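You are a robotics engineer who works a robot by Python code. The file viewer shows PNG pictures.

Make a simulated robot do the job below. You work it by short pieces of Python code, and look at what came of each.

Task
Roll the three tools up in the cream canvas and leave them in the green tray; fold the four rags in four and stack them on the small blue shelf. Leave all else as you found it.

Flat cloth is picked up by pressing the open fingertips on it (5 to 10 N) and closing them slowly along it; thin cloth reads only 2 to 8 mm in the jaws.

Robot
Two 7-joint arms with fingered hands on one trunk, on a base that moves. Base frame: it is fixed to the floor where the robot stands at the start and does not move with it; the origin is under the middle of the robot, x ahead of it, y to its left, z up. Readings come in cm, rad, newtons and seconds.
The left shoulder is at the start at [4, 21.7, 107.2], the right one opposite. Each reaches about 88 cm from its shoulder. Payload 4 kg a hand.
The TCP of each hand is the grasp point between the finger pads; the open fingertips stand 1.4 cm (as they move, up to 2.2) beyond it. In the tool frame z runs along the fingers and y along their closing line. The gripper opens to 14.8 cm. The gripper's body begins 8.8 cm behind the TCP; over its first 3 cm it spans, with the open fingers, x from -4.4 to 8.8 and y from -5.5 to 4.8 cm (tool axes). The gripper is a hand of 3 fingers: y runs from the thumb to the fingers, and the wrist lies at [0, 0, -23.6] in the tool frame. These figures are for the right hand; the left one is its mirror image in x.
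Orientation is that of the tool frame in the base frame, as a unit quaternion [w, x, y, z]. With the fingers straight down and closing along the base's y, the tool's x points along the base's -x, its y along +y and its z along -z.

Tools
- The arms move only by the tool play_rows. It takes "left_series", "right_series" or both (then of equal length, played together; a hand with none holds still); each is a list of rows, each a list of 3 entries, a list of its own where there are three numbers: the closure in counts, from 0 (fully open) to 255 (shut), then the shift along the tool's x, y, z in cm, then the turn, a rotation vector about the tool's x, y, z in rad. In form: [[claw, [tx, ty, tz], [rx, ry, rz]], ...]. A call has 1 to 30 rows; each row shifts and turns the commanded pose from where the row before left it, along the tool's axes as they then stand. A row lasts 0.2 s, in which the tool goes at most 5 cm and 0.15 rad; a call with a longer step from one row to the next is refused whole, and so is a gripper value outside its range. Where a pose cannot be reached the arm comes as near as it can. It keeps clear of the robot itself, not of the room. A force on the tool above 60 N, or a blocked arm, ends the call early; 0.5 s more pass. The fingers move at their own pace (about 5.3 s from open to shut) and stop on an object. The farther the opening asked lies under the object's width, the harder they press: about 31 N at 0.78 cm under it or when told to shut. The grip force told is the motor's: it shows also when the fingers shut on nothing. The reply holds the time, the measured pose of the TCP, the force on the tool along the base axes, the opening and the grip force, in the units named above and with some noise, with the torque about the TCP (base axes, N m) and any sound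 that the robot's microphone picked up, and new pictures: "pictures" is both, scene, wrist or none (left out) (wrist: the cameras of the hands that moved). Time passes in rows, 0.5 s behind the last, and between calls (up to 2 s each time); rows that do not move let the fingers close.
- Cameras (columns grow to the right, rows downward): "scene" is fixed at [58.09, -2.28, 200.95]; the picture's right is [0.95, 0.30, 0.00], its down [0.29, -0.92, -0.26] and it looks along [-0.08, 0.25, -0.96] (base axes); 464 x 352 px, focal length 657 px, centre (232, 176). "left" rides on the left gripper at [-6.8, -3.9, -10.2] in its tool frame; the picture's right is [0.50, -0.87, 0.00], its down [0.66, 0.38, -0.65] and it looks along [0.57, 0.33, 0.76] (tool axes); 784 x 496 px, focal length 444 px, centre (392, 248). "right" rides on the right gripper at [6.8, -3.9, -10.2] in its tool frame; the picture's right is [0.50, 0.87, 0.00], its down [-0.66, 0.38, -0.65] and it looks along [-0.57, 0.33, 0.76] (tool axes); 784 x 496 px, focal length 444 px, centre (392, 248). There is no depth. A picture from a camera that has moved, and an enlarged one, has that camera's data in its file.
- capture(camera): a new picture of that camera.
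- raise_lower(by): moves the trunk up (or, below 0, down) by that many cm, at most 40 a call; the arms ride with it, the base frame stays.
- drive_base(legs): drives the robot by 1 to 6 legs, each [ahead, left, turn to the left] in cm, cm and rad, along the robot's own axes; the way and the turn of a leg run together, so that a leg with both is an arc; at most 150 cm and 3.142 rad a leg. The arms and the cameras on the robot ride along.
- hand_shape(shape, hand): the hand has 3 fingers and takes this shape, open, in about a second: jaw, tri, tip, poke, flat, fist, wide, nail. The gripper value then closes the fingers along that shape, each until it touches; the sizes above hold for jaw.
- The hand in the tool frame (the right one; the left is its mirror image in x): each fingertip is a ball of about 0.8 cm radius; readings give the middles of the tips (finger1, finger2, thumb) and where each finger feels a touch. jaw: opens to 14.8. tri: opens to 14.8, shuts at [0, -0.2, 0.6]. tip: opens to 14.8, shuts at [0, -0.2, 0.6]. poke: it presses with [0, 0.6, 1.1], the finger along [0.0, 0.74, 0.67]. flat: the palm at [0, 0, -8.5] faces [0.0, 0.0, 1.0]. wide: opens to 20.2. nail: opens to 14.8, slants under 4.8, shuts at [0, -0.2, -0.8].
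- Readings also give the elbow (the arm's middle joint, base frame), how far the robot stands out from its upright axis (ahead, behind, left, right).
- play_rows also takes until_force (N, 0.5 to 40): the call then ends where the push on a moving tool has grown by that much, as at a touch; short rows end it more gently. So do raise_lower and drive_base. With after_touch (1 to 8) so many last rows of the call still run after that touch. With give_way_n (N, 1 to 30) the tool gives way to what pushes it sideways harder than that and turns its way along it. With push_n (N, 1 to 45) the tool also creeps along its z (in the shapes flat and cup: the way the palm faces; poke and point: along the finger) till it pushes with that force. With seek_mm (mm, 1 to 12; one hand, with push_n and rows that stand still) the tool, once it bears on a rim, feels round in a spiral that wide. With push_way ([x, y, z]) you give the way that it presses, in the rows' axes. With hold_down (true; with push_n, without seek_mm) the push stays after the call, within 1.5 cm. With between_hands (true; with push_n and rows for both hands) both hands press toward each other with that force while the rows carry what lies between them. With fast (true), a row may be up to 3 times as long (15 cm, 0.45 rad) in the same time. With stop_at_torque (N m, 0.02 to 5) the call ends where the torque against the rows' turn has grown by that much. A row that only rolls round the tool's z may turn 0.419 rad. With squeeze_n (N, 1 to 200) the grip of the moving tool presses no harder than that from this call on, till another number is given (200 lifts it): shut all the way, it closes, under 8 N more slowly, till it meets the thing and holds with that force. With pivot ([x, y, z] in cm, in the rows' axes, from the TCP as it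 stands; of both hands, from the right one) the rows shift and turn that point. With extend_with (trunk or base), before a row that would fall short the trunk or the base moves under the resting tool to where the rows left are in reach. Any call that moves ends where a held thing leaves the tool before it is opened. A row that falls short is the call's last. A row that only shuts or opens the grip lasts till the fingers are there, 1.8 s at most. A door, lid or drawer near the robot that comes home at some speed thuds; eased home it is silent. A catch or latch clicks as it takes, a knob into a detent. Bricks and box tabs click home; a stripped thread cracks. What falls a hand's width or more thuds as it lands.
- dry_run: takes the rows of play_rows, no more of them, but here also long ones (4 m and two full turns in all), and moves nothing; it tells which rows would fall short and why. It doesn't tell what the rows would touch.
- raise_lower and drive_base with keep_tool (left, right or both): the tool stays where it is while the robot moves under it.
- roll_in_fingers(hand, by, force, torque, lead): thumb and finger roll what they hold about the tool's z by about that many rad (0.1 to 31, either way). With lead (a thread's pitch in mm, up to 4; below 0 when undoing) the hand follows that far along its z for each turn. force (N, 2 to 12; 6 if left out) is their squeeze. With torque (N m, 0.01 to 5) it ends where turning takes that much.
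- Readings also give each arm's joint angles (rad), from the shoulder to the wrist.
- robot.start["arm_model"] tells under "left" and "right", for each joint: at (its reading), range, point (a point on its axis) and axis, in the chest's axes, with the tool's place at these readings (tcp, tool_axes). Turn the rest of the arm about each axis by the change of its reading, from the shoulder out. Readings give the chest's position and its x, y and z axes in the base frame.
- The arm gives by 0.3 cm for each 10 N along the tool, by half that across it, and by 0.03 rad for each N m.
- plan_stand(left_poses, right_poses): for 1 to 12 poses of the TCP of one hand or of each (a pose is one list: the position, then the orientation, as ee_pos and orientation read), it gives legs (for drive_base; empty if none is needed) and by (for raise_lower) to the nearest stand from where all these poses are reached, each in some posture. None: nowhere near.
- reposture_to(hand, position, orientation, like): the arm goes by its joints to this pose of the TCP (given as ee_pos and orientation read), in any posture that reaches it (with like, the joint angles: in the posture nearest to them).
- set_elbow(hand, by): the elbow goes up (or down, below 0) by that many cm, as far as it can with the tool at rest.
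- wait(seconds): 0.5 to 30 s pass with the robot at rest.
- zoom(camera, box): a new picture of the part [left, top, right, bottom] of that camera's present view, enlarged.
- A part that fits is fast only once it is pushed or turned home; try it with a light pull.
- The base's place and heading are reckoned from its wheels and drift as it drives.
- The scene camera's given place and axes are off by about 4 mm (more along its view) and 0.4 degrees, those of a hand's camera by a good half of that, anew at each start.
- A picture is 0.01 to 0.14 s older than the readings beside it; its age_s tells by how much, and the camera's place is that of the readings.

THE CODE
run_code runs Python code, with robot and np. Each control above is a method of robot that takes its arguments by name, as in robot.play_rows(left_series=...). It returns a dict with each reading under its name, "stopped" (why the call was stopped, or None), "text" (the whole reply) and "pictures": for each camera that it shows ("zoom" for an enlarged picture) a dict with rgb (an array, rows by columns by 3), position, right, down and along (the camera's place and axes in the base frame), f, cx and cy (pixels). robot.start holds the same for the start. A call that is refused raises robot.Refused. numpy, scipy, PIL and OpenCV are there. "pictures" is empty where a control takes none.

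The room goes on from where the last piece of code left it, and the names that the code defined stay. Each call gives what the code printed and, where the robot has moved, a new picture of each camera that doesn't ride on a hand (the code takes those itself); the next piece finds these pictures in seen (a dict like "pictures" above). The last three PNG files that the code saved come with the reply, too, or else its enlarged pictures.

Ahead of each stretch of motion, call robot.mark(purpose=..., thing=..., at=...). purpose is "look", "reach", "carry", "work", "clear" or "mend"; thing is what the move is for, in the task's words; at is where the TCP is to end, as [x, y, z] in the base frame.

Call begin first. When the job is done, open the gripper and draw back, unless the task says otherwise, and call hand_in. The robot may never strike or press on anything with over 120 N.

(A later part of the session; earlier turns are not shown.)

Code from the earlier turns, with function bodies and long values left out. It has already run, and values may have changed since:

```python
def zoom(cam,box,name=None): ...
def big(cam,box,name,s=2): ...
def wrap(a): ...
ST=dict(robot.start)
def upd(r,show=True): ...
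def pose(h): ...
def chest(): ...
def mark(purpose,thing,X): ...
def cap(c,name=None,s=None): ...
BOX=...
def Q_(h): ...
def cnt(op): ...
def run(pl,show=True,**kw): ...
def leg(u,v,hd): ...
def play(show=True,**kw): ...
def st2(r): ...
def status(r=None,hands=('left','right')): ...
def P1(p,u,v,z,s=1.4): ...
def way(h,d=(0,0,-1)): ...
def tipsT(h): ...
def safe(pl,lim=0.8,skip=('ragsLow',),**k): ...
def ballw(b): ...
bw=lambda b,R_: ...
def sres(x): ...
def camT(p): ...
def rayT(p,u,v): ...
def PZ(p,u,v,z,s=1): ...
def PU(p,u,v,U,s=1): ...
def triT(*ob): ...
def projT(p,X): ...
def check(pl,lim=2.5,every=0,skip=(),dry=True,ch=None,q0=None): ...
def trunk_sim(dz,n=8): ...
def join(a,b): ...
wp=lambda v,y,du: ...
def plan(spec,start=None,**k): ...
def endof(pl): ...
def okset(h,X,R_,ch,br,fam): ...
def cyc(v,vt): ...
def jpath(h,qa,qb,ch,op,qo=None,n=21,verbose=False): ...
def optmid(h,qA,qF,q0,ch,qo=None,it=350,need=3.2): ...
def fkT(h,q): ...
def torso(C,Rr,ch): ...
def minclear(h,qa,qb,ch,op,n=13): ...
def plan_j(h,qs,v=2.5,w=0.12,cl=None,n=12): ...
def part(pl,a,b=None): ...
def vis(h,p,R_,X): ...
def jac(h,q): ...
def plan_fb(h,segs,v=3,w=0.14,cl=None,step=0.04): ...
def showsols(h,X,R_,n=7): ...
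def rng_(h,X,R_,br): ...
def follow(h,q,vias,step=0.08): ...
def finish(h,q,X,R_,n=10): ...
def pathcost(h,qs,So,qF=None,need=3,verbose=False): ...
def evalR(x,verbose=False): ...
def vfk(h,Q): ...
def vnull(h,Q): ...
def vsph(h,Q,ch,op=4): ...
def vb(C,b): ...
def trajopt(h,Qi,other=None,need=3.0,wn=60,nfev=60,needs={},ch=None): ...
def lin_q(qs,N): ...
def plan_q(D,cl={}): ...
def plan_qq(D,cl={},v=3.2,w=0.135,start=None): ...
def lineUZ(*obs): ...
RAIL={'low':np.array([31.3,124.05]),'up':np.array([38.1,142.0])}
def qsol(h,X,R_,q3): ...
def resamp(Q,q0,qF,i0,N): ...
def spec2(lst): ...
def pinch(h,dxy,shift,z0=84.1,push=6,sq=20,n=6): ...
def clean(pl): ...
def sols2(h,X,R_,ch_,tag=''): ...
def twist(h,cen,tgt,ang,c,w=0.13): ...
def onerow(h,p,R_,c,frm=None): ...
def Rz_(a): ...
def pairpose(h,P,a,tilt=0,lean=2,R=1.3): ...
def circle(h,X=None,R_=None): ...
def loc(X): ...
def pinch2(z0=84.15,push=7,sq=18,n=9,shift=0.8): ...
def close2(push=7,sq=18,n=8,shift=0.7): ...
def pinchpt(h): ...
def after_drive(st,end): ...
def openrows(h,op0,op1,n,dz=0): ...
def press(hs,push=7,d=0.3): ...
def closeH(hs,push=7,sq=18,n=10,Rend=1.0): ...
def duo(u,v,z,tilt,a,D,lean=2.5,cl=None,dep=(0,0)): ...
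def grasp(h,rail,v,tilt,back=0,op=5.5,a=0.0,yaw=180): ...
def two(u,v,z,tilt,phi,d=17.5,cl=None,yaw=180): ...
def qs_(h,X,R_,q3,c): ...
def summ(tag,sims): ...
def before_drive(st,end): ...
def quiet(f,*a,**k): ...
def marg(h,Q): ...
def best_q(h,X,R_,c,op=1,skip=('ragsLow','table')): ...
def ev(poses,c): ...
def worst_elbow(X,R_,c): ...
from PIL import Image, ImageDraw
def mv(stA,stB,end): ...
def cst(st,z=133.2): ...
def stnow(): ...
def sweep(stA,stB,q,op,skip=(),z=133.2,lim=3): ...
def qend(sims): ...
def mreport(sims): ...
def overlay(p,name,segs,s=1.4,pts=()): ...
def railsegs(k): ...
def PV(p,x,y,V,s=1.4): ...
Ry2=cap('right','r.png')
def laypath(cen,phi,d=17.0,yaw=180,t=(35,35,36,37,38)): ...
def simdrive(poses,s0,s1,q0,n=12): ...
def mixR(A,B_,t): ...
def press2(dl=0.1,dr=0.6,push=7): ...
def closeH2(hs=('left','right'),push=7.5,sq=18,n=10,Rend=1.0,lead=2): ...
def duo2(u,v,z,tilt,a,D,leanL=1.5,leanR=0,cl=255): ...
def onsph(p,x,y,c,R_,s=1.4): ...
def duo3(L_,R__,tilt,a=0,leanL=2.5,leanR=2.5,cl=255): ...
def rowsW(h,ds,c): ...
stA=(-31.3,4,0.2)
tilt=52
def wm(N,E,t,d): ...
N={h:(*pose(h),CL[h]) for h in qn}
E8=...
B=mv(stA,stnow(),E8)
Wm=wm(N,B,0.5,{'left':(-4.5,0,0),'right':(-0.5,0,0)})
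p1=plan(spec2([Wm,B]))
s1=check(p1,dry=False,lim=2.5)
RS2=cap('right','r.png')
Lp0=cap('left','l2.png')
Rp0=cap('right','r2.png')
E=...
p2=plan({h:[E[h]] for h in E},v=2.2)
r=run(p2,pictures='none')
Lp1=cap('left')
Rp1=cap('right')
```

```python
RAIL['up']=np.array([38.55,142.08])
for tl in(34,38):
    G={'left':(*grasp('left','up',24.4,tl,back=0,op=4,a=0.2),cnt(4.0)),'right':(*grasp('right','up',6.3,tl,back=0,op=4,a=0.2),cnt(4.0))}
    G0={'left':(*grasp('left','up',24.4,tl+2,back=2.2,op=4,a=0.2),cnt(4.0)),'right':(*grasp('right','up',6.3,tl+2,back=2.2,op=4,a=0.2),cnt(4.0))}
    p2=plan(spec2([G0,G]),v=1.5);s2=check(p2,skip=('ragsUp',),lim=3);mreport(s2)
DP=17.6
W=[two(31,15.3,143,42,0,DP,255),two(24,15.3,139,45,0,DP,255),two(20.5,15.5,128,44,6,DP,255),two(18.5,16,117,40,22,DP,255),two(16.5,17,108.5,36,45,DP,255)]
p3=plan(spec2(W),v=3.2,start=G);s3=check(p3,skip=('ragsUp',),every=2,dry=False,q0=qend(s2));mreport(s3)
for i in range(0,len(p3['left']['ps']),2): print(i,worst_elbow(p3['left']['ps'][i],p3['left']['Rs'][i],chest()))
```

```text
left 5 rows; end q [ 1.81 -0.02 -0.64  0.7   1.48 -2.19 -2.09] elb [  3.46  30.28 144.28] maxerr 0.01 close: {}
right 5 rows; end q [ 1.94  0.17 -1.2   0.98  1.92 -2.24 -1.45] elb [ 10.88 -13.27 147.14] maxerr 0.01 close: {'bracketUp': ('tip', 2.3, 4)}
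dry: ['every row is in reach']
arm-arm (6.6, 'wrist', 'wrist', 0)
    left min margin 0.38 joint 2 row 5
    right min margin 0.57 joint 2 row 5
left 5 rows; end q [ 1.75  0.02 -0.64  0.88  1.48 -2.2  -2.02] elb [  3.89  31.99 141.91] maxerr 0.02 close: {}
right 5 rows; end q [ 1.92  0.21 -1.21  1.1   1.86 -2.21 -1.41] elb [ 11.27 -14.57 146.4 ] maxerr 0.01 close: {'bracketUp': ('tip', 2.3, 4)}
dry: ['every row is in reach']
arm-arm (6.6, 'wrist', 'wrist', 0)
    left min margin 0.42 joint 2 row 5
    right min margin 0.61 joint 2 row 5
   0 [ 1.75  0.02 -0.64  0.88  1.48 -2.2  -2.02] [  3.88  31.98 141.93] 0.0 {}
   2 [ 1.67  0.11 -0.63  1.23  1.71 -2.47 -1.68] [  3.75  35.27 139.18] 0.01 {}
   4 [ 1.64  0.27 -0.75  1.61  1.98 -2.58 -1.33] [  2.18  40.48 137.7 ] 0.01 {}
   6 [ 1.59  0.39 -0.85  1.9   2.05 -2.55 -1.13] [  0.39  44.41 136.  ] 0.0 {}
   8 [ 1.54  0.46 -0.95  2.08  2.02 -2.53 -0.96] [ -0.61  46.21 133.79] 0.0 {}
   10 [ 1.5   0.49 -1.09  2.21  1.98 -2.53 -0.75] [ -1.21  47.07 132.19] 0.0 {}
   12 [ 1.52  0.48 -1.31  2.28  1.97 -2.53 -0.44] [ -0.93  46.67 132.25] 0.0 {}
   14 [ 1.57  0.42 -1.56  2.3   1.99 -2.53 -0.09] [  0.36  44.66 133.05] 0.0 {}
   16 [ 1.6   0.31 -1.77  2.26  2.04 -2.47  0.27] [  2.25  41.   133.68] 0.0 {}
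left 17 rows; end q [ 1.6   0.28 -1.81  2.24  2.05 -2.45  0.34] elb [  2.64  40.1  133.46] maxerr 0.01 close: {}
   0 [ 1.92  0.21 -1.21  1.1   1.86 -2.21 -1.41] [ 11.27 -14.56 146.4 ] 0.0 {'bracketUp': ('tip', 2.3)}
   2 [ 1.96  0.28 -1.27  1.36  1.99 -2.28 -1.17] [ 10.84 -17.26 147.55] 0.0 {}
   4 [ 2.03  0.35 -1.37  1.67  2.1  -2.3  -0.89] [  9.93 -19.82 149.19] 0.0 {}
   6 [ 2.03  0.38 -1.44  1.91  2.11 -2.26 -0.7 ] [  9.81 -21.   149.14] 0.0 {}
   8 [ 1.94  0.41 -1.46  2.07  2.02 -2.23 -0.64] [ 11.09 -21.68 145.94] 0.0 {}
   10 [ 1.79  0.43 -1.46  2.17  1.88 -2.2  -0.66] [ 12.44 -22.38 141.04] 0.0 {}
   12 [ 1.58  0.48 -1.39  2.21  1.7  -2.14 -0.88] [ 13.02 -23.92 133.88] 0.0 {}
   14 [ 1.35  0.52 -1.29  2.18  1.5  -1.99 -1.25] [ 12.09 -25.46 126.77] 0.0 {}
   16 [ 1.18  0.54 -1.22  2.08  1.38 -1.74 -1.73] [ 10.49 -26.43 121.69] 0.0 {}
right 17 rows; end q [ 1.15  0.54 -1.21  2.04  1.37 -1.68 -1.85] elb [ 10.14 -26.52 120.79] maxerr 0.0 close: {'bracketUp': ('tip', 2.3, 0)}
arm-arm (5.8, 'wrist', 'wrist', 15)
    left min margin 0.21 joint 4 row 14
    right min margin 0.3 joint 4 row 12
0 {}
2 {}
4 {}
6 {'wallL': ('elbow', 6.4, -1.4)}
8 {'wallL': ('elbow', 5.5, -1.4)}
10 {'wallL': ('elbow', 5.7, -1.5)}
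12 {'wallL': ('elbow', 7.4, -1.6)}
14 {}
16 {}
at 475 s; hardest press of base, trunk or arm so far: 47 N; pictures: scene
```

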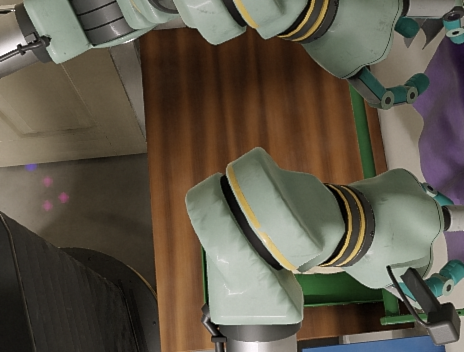

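```python
tl=36
G={'left':(*grasp('left','up',24.4,tl,back=0,op=4,a=0.2),cnt(4.0)),'right':(*grasp('right','up',6.3,tl,back=0,op=4,a=0.2),cnt(4.0))}
G0={'left':(*grasp('left','up',24.4,tl+2,back=2.2,op=4,a=0.2),cnt(4.0)),'right':(*grasp('right','up',6.3,tl+2,back=2.2,op=4,a=0.2),cnt(4.0))}
p2=plan(spec2([G0,G]),v=1.5)
mark('reach','purple rag',G['left'][0])
r=run(p2,until_force=10,pictures='none')
if not r['stopped']:
    z=[[255,[0,0,0],[0,0,0]]]*2
    r=play(left_series=z,right_series=z,squeeze_n=8,pictures='none')
    print([ST[h+'_fingertips'] for h in('left','right')])
Lp2=cap('left','l.png');Rp2=cap('right','r.png')
```

```text
* hardest press of base, trunk or arm so far 47 N
  * stops so far 1
L p [ 37.5   24.33 142.31] z [ 0.59 -0.   -0.81] y [-0.81  0.   -0.59] open 4.09 grip 0.0 F [-0.52 -0.21  3.2 ] elb [  4.  32. 143.] q [ 1.77  0.01 -0.64  0.84  1.51 -2.24 -2.  ]
R p [ 37.59   6.34 142.36] z [ 0.58 -0.   -0.81] y [-0.81 -0.   -0.58] open 3.94 grip 0.1 F [ 0.37 -0.92  2.1 ] elb [ 11. -14. 147.] q [ 1.94  0.2  -1.21  1.06  1.92 -2.24 -1.41]
t 478.2 base [-31.32   3.89] 0.192 chest z 133.09
  * left_mean force [-1.35, -1.05, 3.8]
  * right_mean force [0.4, -1.09, 3.34]
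  * hardest press of base, trunk or arm so far 47 N
  * stops so far 1
L p [ 37.25  24.31 142.44] z [ 0.59 -0.   -0.81] y [-0.81  0.   -0.59] open 1.3 grip 8.3 F [-3.9  -0.74  4.2 ] elb [  4.  32. 143.] q [ 1.77  0.01 -0.64  0.83  1.51 -2.24 -2.01]
R p [ 37.32   6.37 142.6 ] z [ 0.58 -0.   -0.81] y [-0.81 -0.   -0.58] open 1.4 grip 7.8 F [-1.85 -1.28  5.4 ] elb [ 11. -14. 147.] q [ 1.94  0.19 -1.21  1.05  1.92 -2.24 -1.41]
t 480.9 base [-31.32   3.89] 0.192 chest z 133.1
[[[-0.5, 0.6, 0.65], [0.58, 0.48, 0.68], [0.07, -2.4, 0.61]], [[0.84, 0.66, 0.66], [-0.74, 0.71, 0.59], [0.0, -2.26, 0.63]]]
at 482 s; hardest press of base, trunk or arm so far: 47 N; pictures: scene, l.png, r.png
```

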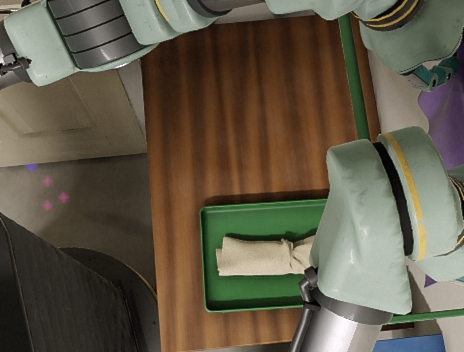

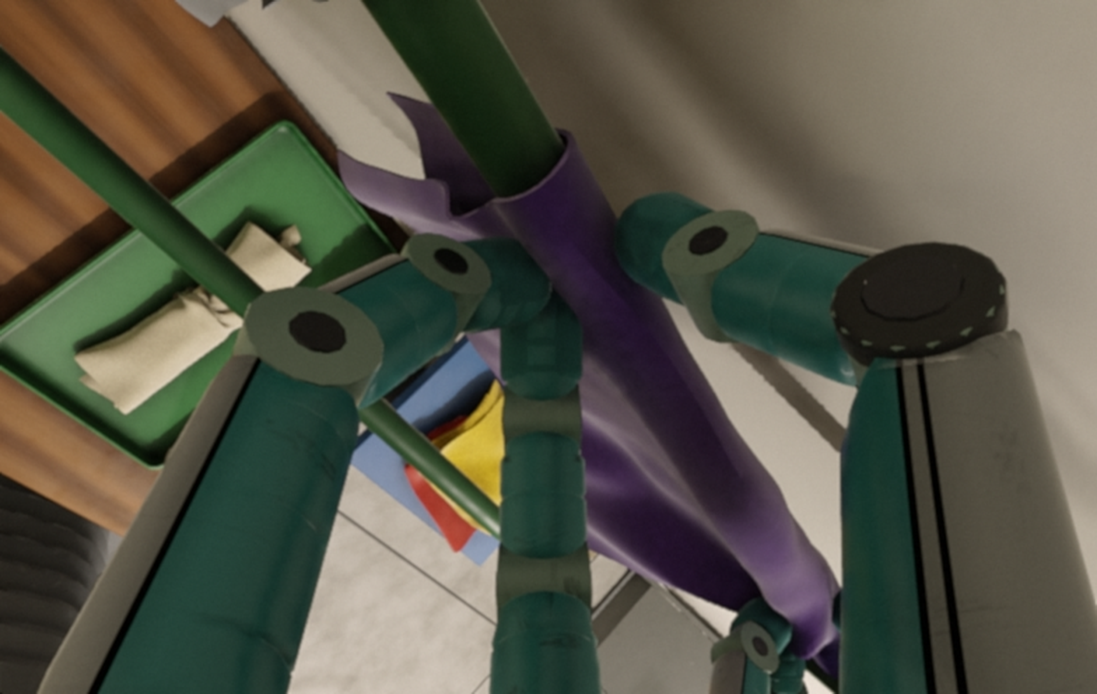

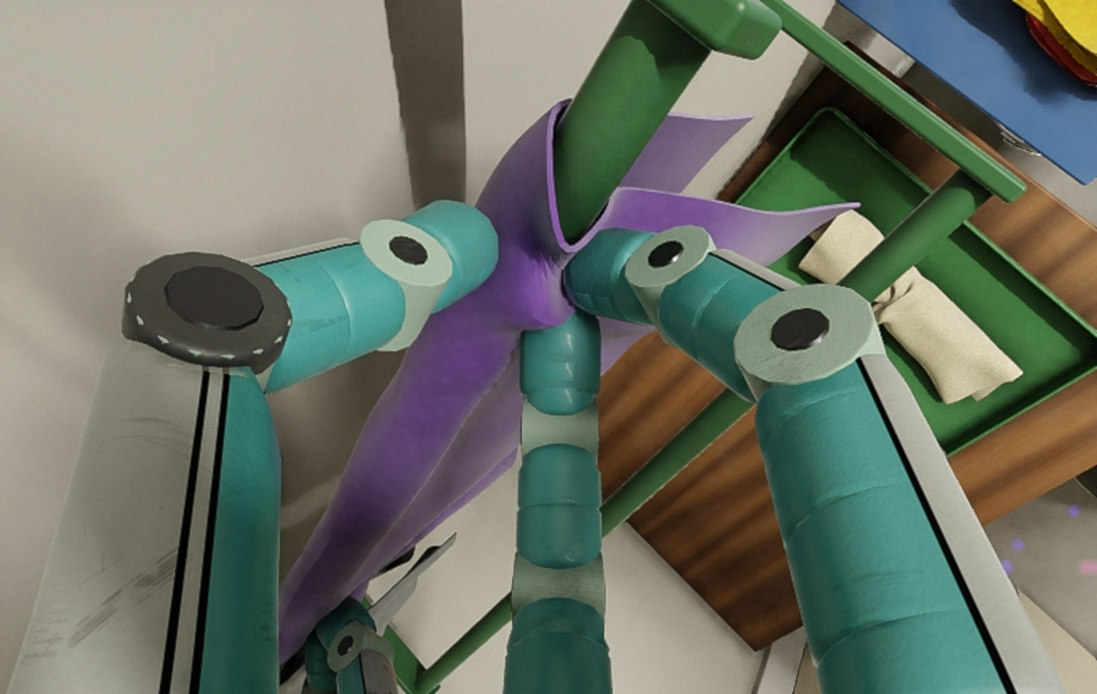

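```python
mark('carry','purple rag',pose('left')[0]-1.9*pose('left')[1][:,2])
z=[[255,[0,0,-0.16],[0,0,0]]]*6+[[255,[0,0,-0.3],[0,0,0]]]*3
r=play(left_series=z,right_series=z,squeeze_n=20,pictures='none')
print([ST[h+'_fingertips'] for h in('left','right')])
Lp3=cap('left','l.png');Rp3=cap('right','r.png')
```

```text
* hardest press of base, trunk or arm so far 47 N
  * stops so far 1
L p [ 36.44  24.29 143.83] z [ 0.59 -0.   -0.81] y [-0.81  0.   -0.59] open 1.18 grip 20.0 F [ 0.66 -1.26  3.1 ] elb [  3.  32. 144.] q [ 1.79  0.02 -0.63  0.87  1.57 -2.31 -1.95]
R p [ 36.52   6.35 143.86] z [ 0.58 -0.   -0.81] y [-0.81 -0.   -0.58] open 1.33 grip 20.0 F [ 1.12 -0.69  1.7 ] elb [ 10. -14. 148.] q [ 1.97  0.2  -1.22  1.06  1.97 -2.28 -1.37]
t 484.0 base [-31.3    3.89] 0.192 chest z 133.09
[[[-0.43, 0.21, 0.49], [0.62, 0.16, 0.55], [0.09, -1.49, 0.22]], [[0.81, 0.2, 0.6], [-0.8, 0.26, 0.49], [-0.01, -1.26, 0.16]]]
at 485 s; hardest press of base, trunk or arm so far: 47 N; pictures: scene, l.png, r.png
```

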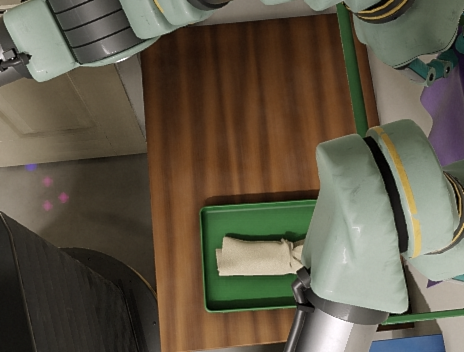

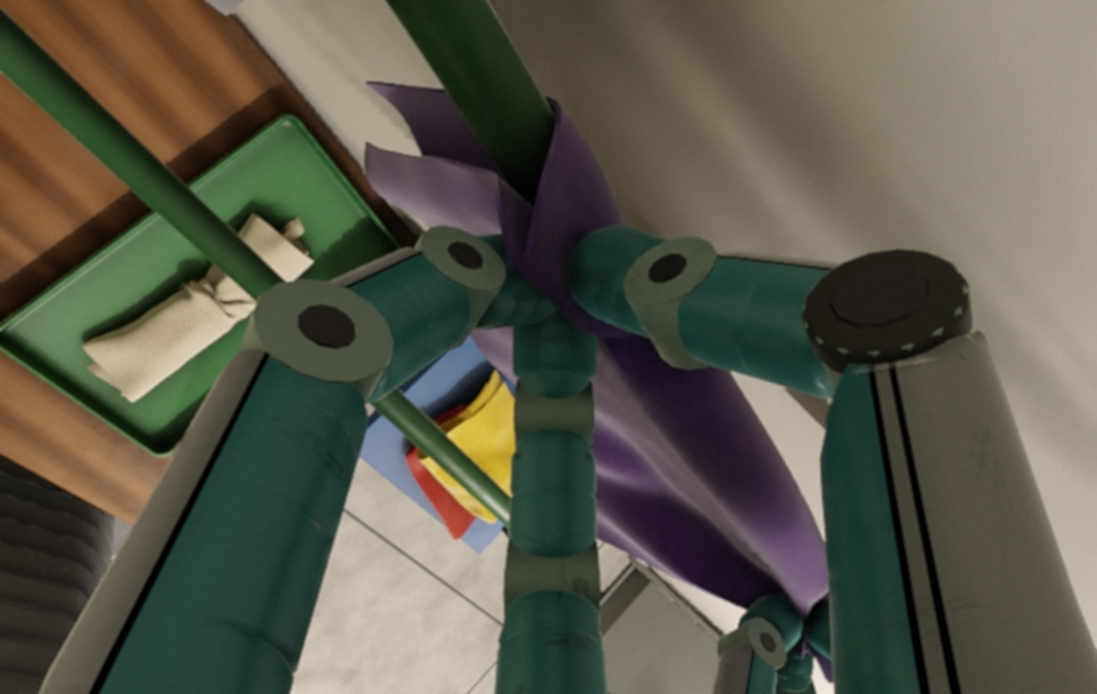

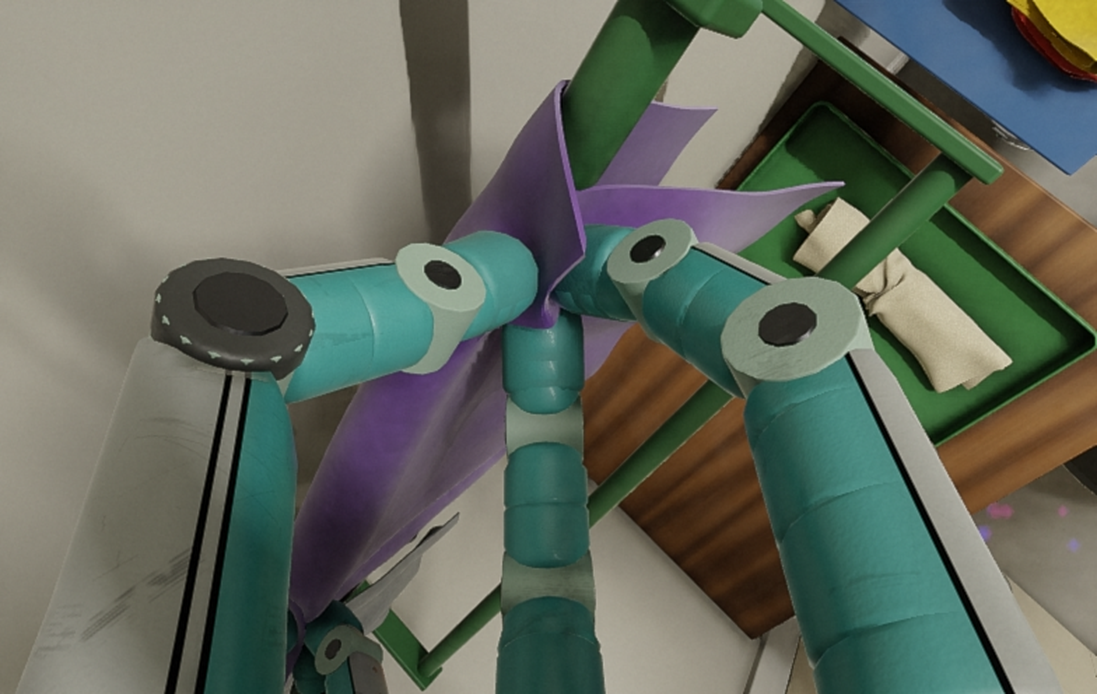

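```python
DP=17.75
W=[two(31,15.3,143.5,41,0,DP,255),two(24,15.3,139.5,45,0,DP,255),two(20.5,15.5,128,44,6,DP,255),two(18.5,16,117,40,22,DP,255),two(17,17,108.5,36,45,DP,255)]
p3=plan(spec2(W),v=3.0);ok=safe(p3,skip=('ragsUp',),dry=True)
mark('carry','purple rag',W[-1]['left'][0])
if ok: r=run(p3,pictures='none')
print([ST[h+'_fingertips'] for h in('left','right')])
Lp4=cap('left','l.png');Rp4=cap('right','r.png')
stB=(*stnow()[:2],0.68);sweep(stnow(),stB,{h:Q_(h) for h in('left','right')},1,lim=5)
```

```text
left 17 rows; end q [ 1.59  0.28 -1.79  2.23  2.04 -2.46  0.33] elb [  2.64  40.26 133.18] maxerr 0.02 close: {'ragsUp': ('tip', -2.3, 0)}
right 17 rows; end q [ 1.15  0.54 -1.2   2.02  1.37 -1.67 -1.87] elb [ 10.22 -26.53 120.82] maxerr 0.01 close: {'ragsUp': ('tip', -2.4, 0)}
dry: ['every row is in reach']
arm-arm (6.0, 'wrist', 'wrist', 15)
SAFE
  * hardest press of base, trunk or arm so far 47 N
  * stops so far 1
L p [ 10.22  22.6  108.64] z [ 0.42  0.41 -0.81] y [-0.57 -0.57 -0.59] open 1.18 grip 20.4 F [1.36 0.4  2.1 ] elb [  3.  40. 135.] q [ 1.66  0.26 -1.84  2.24  2.02 -2.36  0.3 ]
R p [ 22.73  10.15 108.57] z [ 0.42  0.42 -0.81] y [-0.57 -0.57 -0.59] open 1.33 grip 19.9 F [ 0.61 -1.13  2.5 ] elb [ 10. -27. 122.] q [ 1.2   0.56 -1.25  2.04  1.38 -1.64 -1.85]
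t 490.5 base [-31.32   3.89] 0.192 chest z 132.59
[[[-0.41, 0.07, 0.53], [0.62, 0.16, 0.55], [0.09, -1.49, 0.22]], [[0.64, 0.21, 0.6], [-0.8, 0.26, 0.49], [-0.01, -1.26, 0.16]]]
sweep {('right', 'bracket'): ('elbow', 3.3, 1.0), ('right', 'railLow'): ('cam', 3.1, 0.04), ('left', 'wallL'): ('elbow', 3.6, 1.0)}
at 491 s; hardest press of base, trunk or arm so far: 47 N; pictures: scene, l.png, r.png
```

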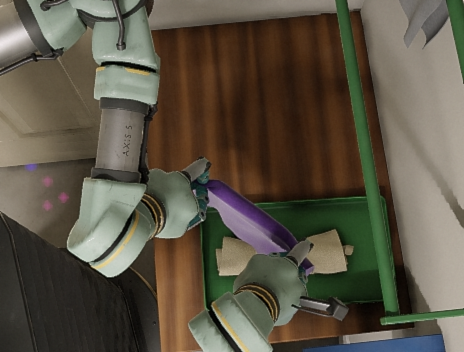

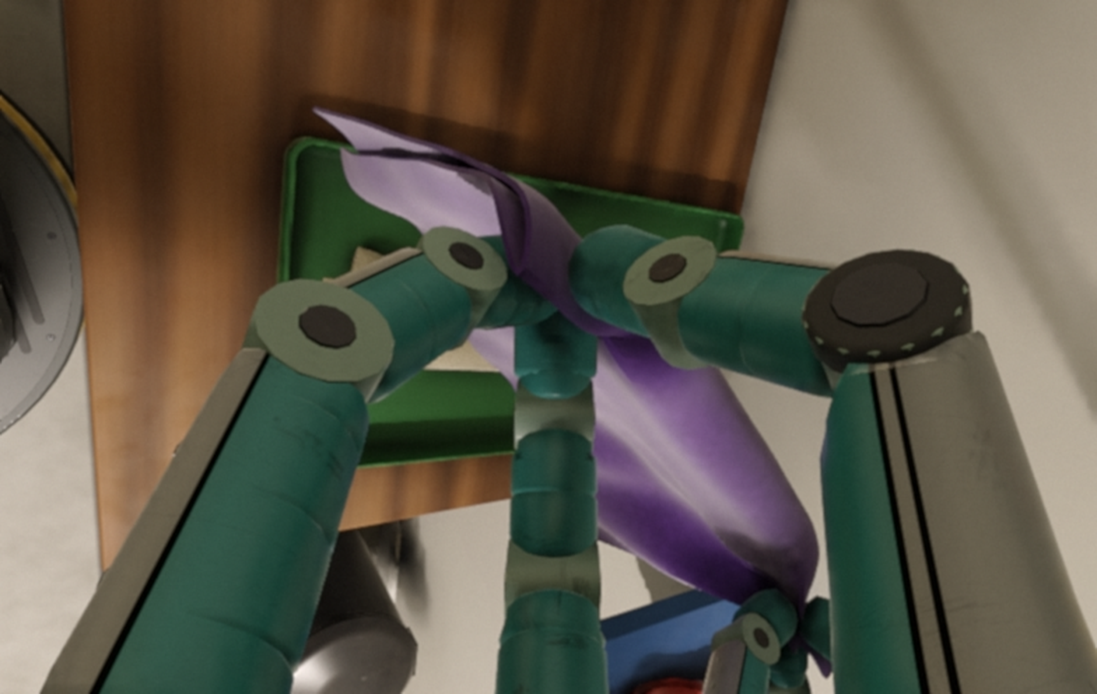

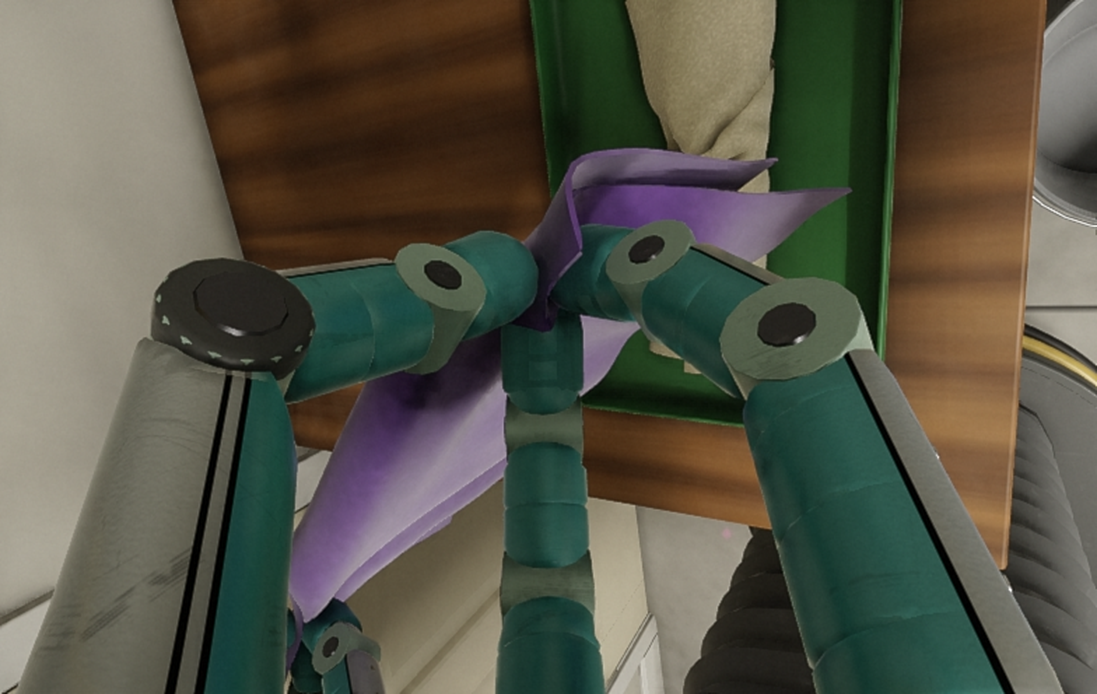

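```python
BOX['ragsUp']=([35,30.5,127],[42,56,143.5])
C=mv(stnow(),stB,{h:(*pose(h),255) for h in('left','right')});mark('carry','purple rag',C['left'][0])
r=robot.drive_base(legs=[[0,0,0.69-stnow()[2]]]);upd(r)
def laypath2(e,phi,d,yaw=180,t=(35,35,36,37,38),S=(13.6,13,8.5,4.2,0),Z=(99.5,95,90.8,87,84.0)):
    f=np.array([np.cos(np.radians(phi)),np.sin(np.radians(phi))])
    return [two(*(np.array(e)+s*f),z,tt,phi,d,255,yaw) for s,z,tt in zip(S,Z,t)]
Wl=laypath2((14.0,36.1),78,DP)
p4=plan(spec2(Wl),v=2.6,blend=0.3);s4=check(p4,skip=('table',),lim=3.5);mreport(s4)
print([worst_elbow(p4['left']['ps'][i],p4['left']['Rs'][i],chest()) for i in range(0,len(p4['left']['ps']),2)])
```

```text
* hardest press of base, trunk or arm so far 47 N
  * stops so far 1
L p [ -3.8   40.19 108.67] z [ 0.16  0.56 -0.81] y [-0.22 -0.78 -0.59] open 1.18 grip 20.1 F [1.74 1.54 1.9 ] elb [-19.  51. 135.] q [ 1.66  0.26 -1.84  2.24  2.02 -2.36  0.31]
R p [ 13.2   35.3  108.57] z [ 0.16  0.57 -0.81] y [-0.22 -0.78 -0.59] open 1.33 grip 19.5 F [1.19 0.25 2.1 ] elb [ 20.  -3. 122.] q [ 1.2   0.56 -1.25  2.04  1.38 -1.64 -1.85]
t 492.8 base [-31.26   4.06] 0.695 chest z 132.6
left 17 rows; end q [ 0.93  0.03 -1.71  1.41  1.15 -2.15 -0.21] elb [-18.17  40.48 110.65] maxerr 0.02 close: {'wallL': ('elbow', 2.3, 3)}
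right 17 rows; end q [ 0.76  0.53 -1.18  1.38  1.03 -0.84 -2.76] elb [ 14.49  -7.26 109.68] maxerr 0.01 close: {'bracket': ('elbow', 2.7, 0), 'railLow': ('wrist', 2.5, 8)}
dry: ['every row is in reach']
arm-arm (6.3, 'wrist', 'wrist', 4)
    left min margin 0.29 joint 4 row 0
    right min margin 0.2 joint 7 row 10
[{'wallL': ('elbow', 2.6, -1.7)}, {'wallL': ('elbow', 2.3, -1.7)}, {'wallL': ('elbow', 2.3, -1.7), 'handle': ('elbow', 8.6, -1.5)}, {'wallL': ('elbow', 2.9, -1.8), 'handle': ('elbow', 3.2, -1.2)}, {'wallL': ('elbow', 4.1, -1.8), 'handle': ('elbow', 3.5, -1.1)}, {'wallL': ('elbow', 5.3, -1.8), 'handle': ('elbow', 3.5, -1.3)}, {'wallL': ('elbow', 7.3, -1.9), 'handle': ('elbow', 3.9, -1.4)}, {'handle': ('elbow', 5.1, -1.6)}, {'handle': ('elbow', 7.0, -1.7)}]
at 493 s; hardest press of base, trunk or arm so far: 47 N; pictures: scene
```

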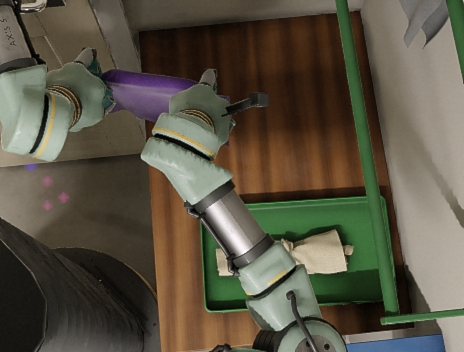

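```python
mark('work','purple rag',Wl[-1]['left'][0])
r=run(p4,pictures='none')
Lp6=cap('left','l.png');Rp6=cap('right','r.png');Sp6=big('scene',[130,45,290,205],'s.png')
```

```text
* hardest press of base, trunk or arm so far 47 N
  * stops so far 1
L p [ 5.19 37.18 84.16] z [ 0.13  0.6  -0.79] y [-0.17 -0.77 -0.61] open 1.18 grip 20.2 F [1.32 1.83 2.7 ] elb [-18.  41. 111.] q [ 0.94  0.03 -1.73  1.41  1.16 -2.13 -0.2 ]
R p [22.5  33.57 84.19] z [ 0.13  0.6  -0.79] y [-0.17 -0.77 -0.61] open 1.33 grip 20.2 F [ 1.48 -0.09  2.6 ] elb [ 14.  -7. 110.] q [ 0.77  0.54 -1.2   1.39  1.02 -0.83 -2.73]
t 497.8 base [-31.26   4.06] 0.695 chest z 133.15
at 498 s; hardest press of base, trunk or arm so far: 47 N; pictures: scene, l.png, r.png, s.png
```

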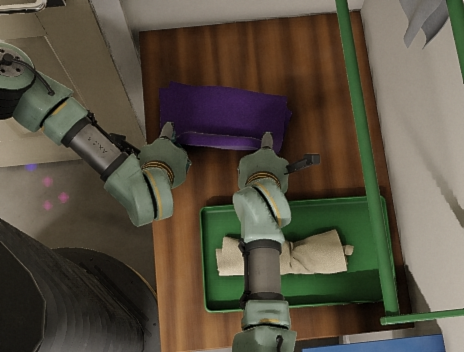

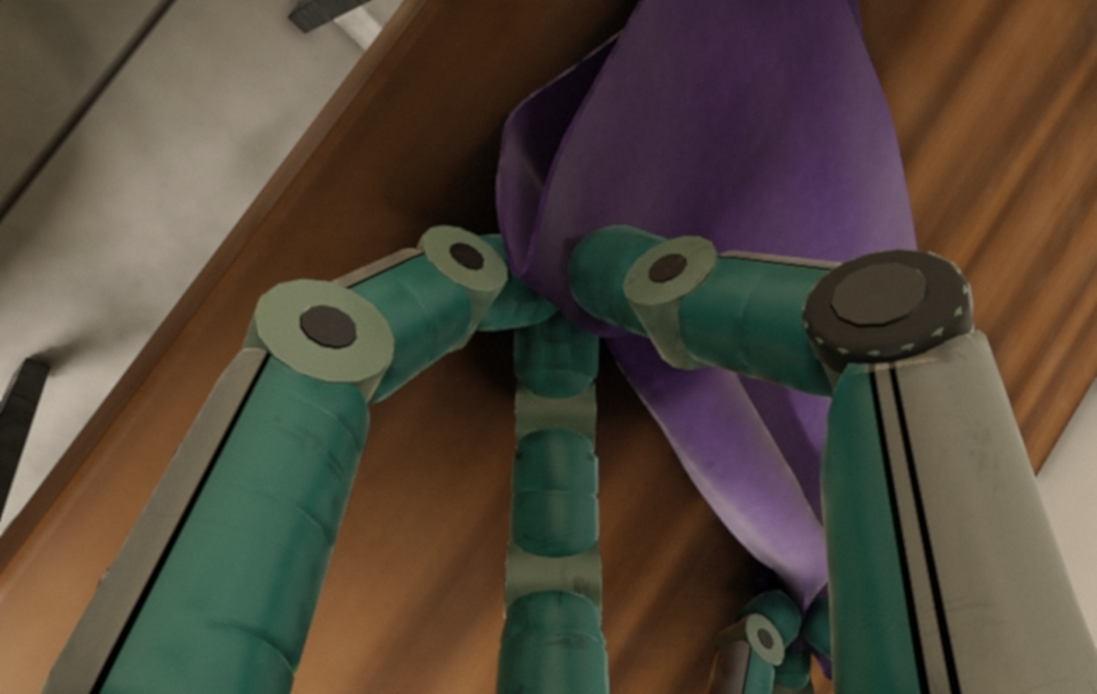

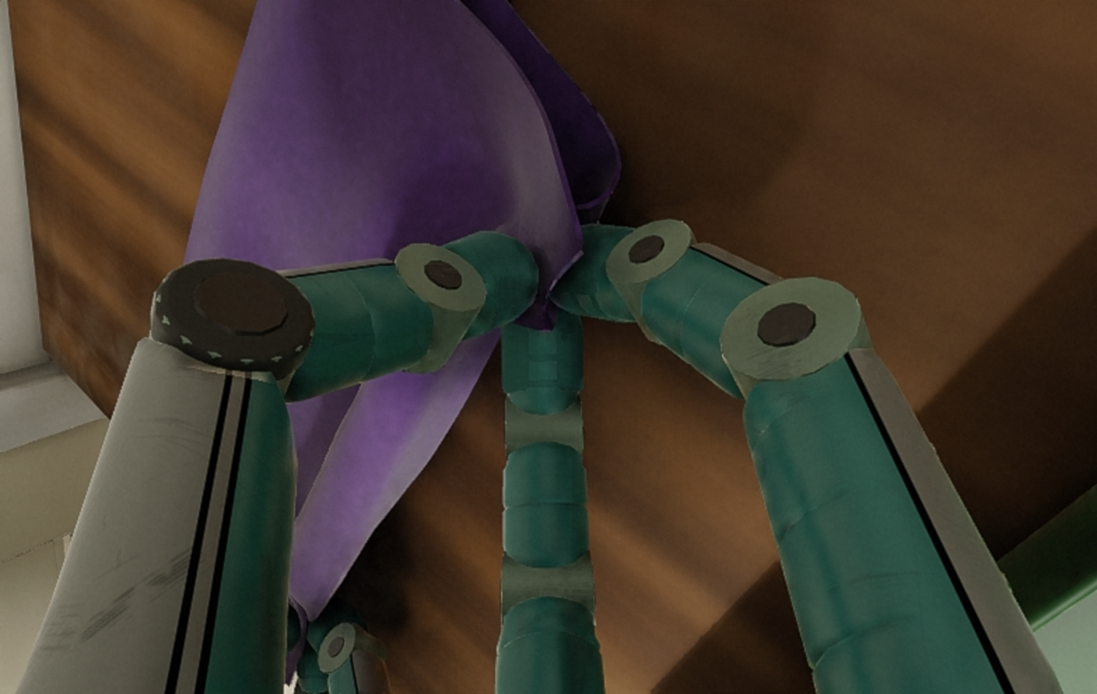

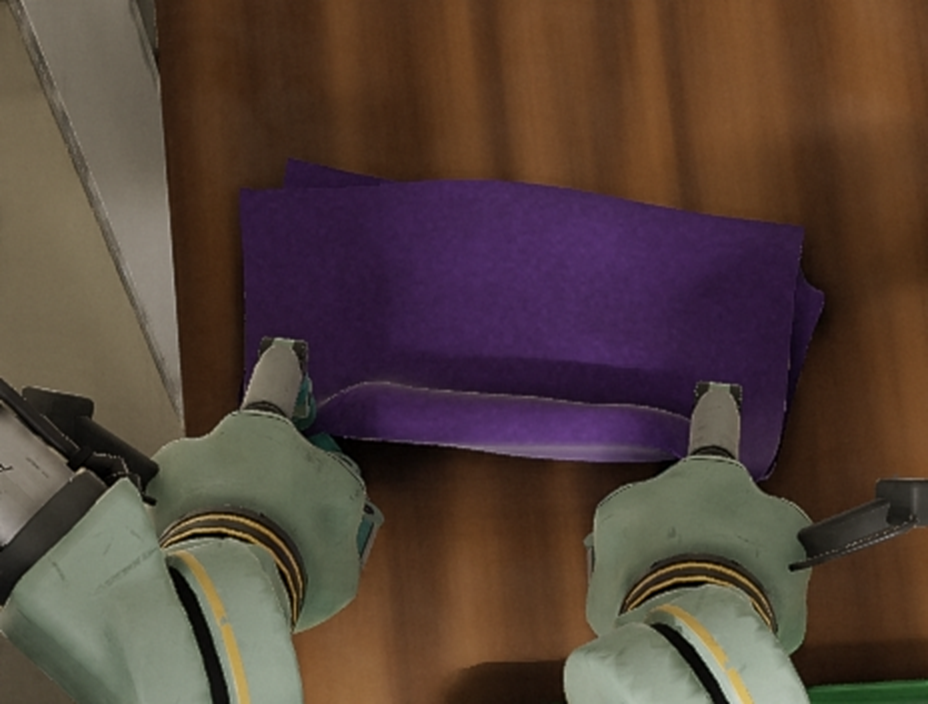

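```python
def bright(p,name,s=1,g=0.6):
    im=Image.fromarray(np.clip((p['rgb']/255.)**g*255,0,255).astype('uint8'));im.resize((int(im.size[0]*s),int(im.size[1]*s)),Image.LANCZOS).save(name)
Z1=zoom('scene',[240,75,320,160]);bright(Z1,'z1.png',2)
Z2=zoom('right',[280,0,520,200]);bright(Z2,'z2.png',1.3)
for n,(x,y) in dict(topL=(240,188),botL=(289,158),topR=(803,227),botR=(822,295),botR2=(800,270)).items(): print(n,PZ(Sp6,x,y,82.3,2).round(1))
```

```text
topL [ 3.4 50.  82.3]
botL [ 5.7 51.2 82.3]
topR [28.  45.6 82.3]
botR [28.4 42.4 82.3]
botR2 [27.6 43.6 82.3]
at 498 s; hardest press of base, trunk or arm so far: 47 N; pictures: z1.png, z2.png
```

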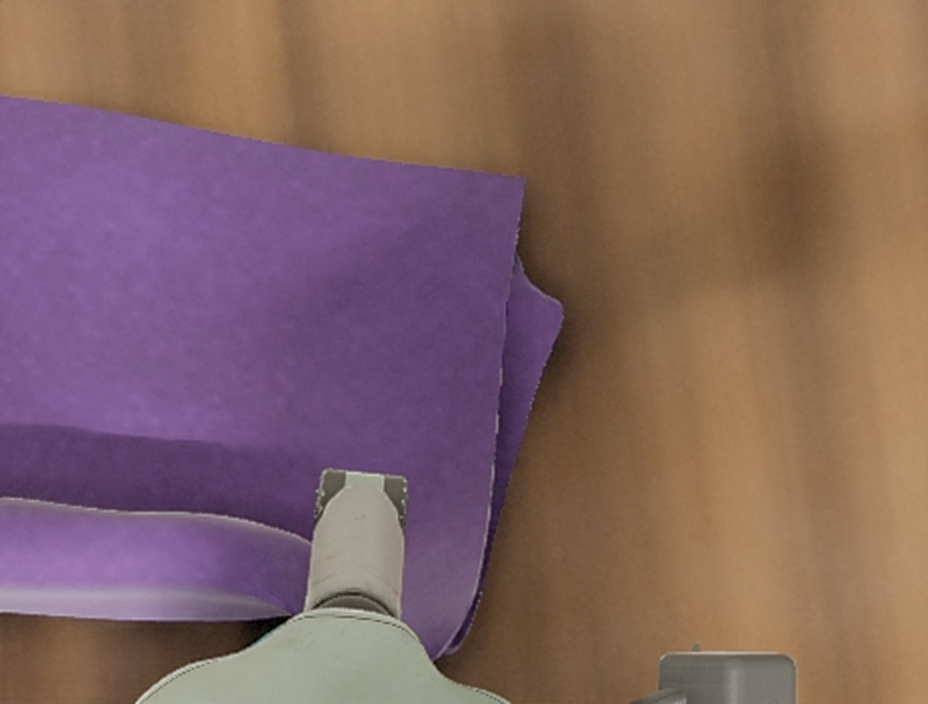

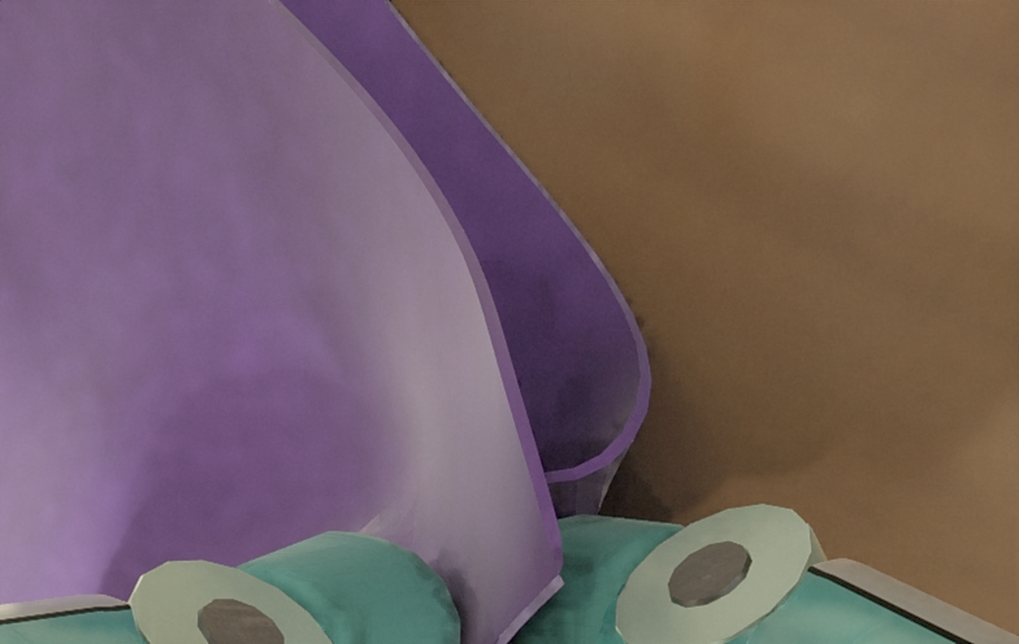

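```python
c=int(cnt(2.8))
rows=[[c,[0,0,0],[0,0,0]]]+[[c,[0,0,-0.5],[0,0,0]],[c,[0,0,-1.0],[0,0,0]],[c,[0,0,-1.5],[0,0,0]],[c,[0,0,-1.5],[0,0,0]]]
mark('clear','purple rag',pose('left')[0]-4.5*pose('left')[1][:,2])
r=play(left_series=rows,right_series=rows,pictures='none')
Sp8=zoom('scene',[130,45,290,205]);bright(Sp8,'s.png',2,0.75);Lp8=cap('left','l.png');Rp8=cap('right','r.png')
```

```text
* hardest press of base, trunk or arm so far 47 N
  * stops so far 1
L p [ 4.61 34.5  87.66] z [ 0.13  0.6  -0.79] y [-0.17 -0.77 -0.61] open 2.7 grip 0.1 F [1.62 2.03 1.3 ] elb [-18.  40. 112.] q [ 0.95  0.01 -1.7   1.53  1.32 -2.37 -0.03]
R p [21.95 30.89 87.68] z [ 0.13  0.6  -0.79] y [-0.17 -0.77 -0.61] open 3.01 grip 0.1 F [ 1.18 -0.28  1.9 ] elb [ 15. -11. 112.] q [ 0.76  0.64 -1.16  1.58  1.03 -0.94 -2.64]
t 500.1 base [-31.26   4.06] 0.695 chest z 133.19
at 500 s; hardest press of base, trunk or arm so far: 47 N; pictures: scene, s.png, l.png, r.png
```

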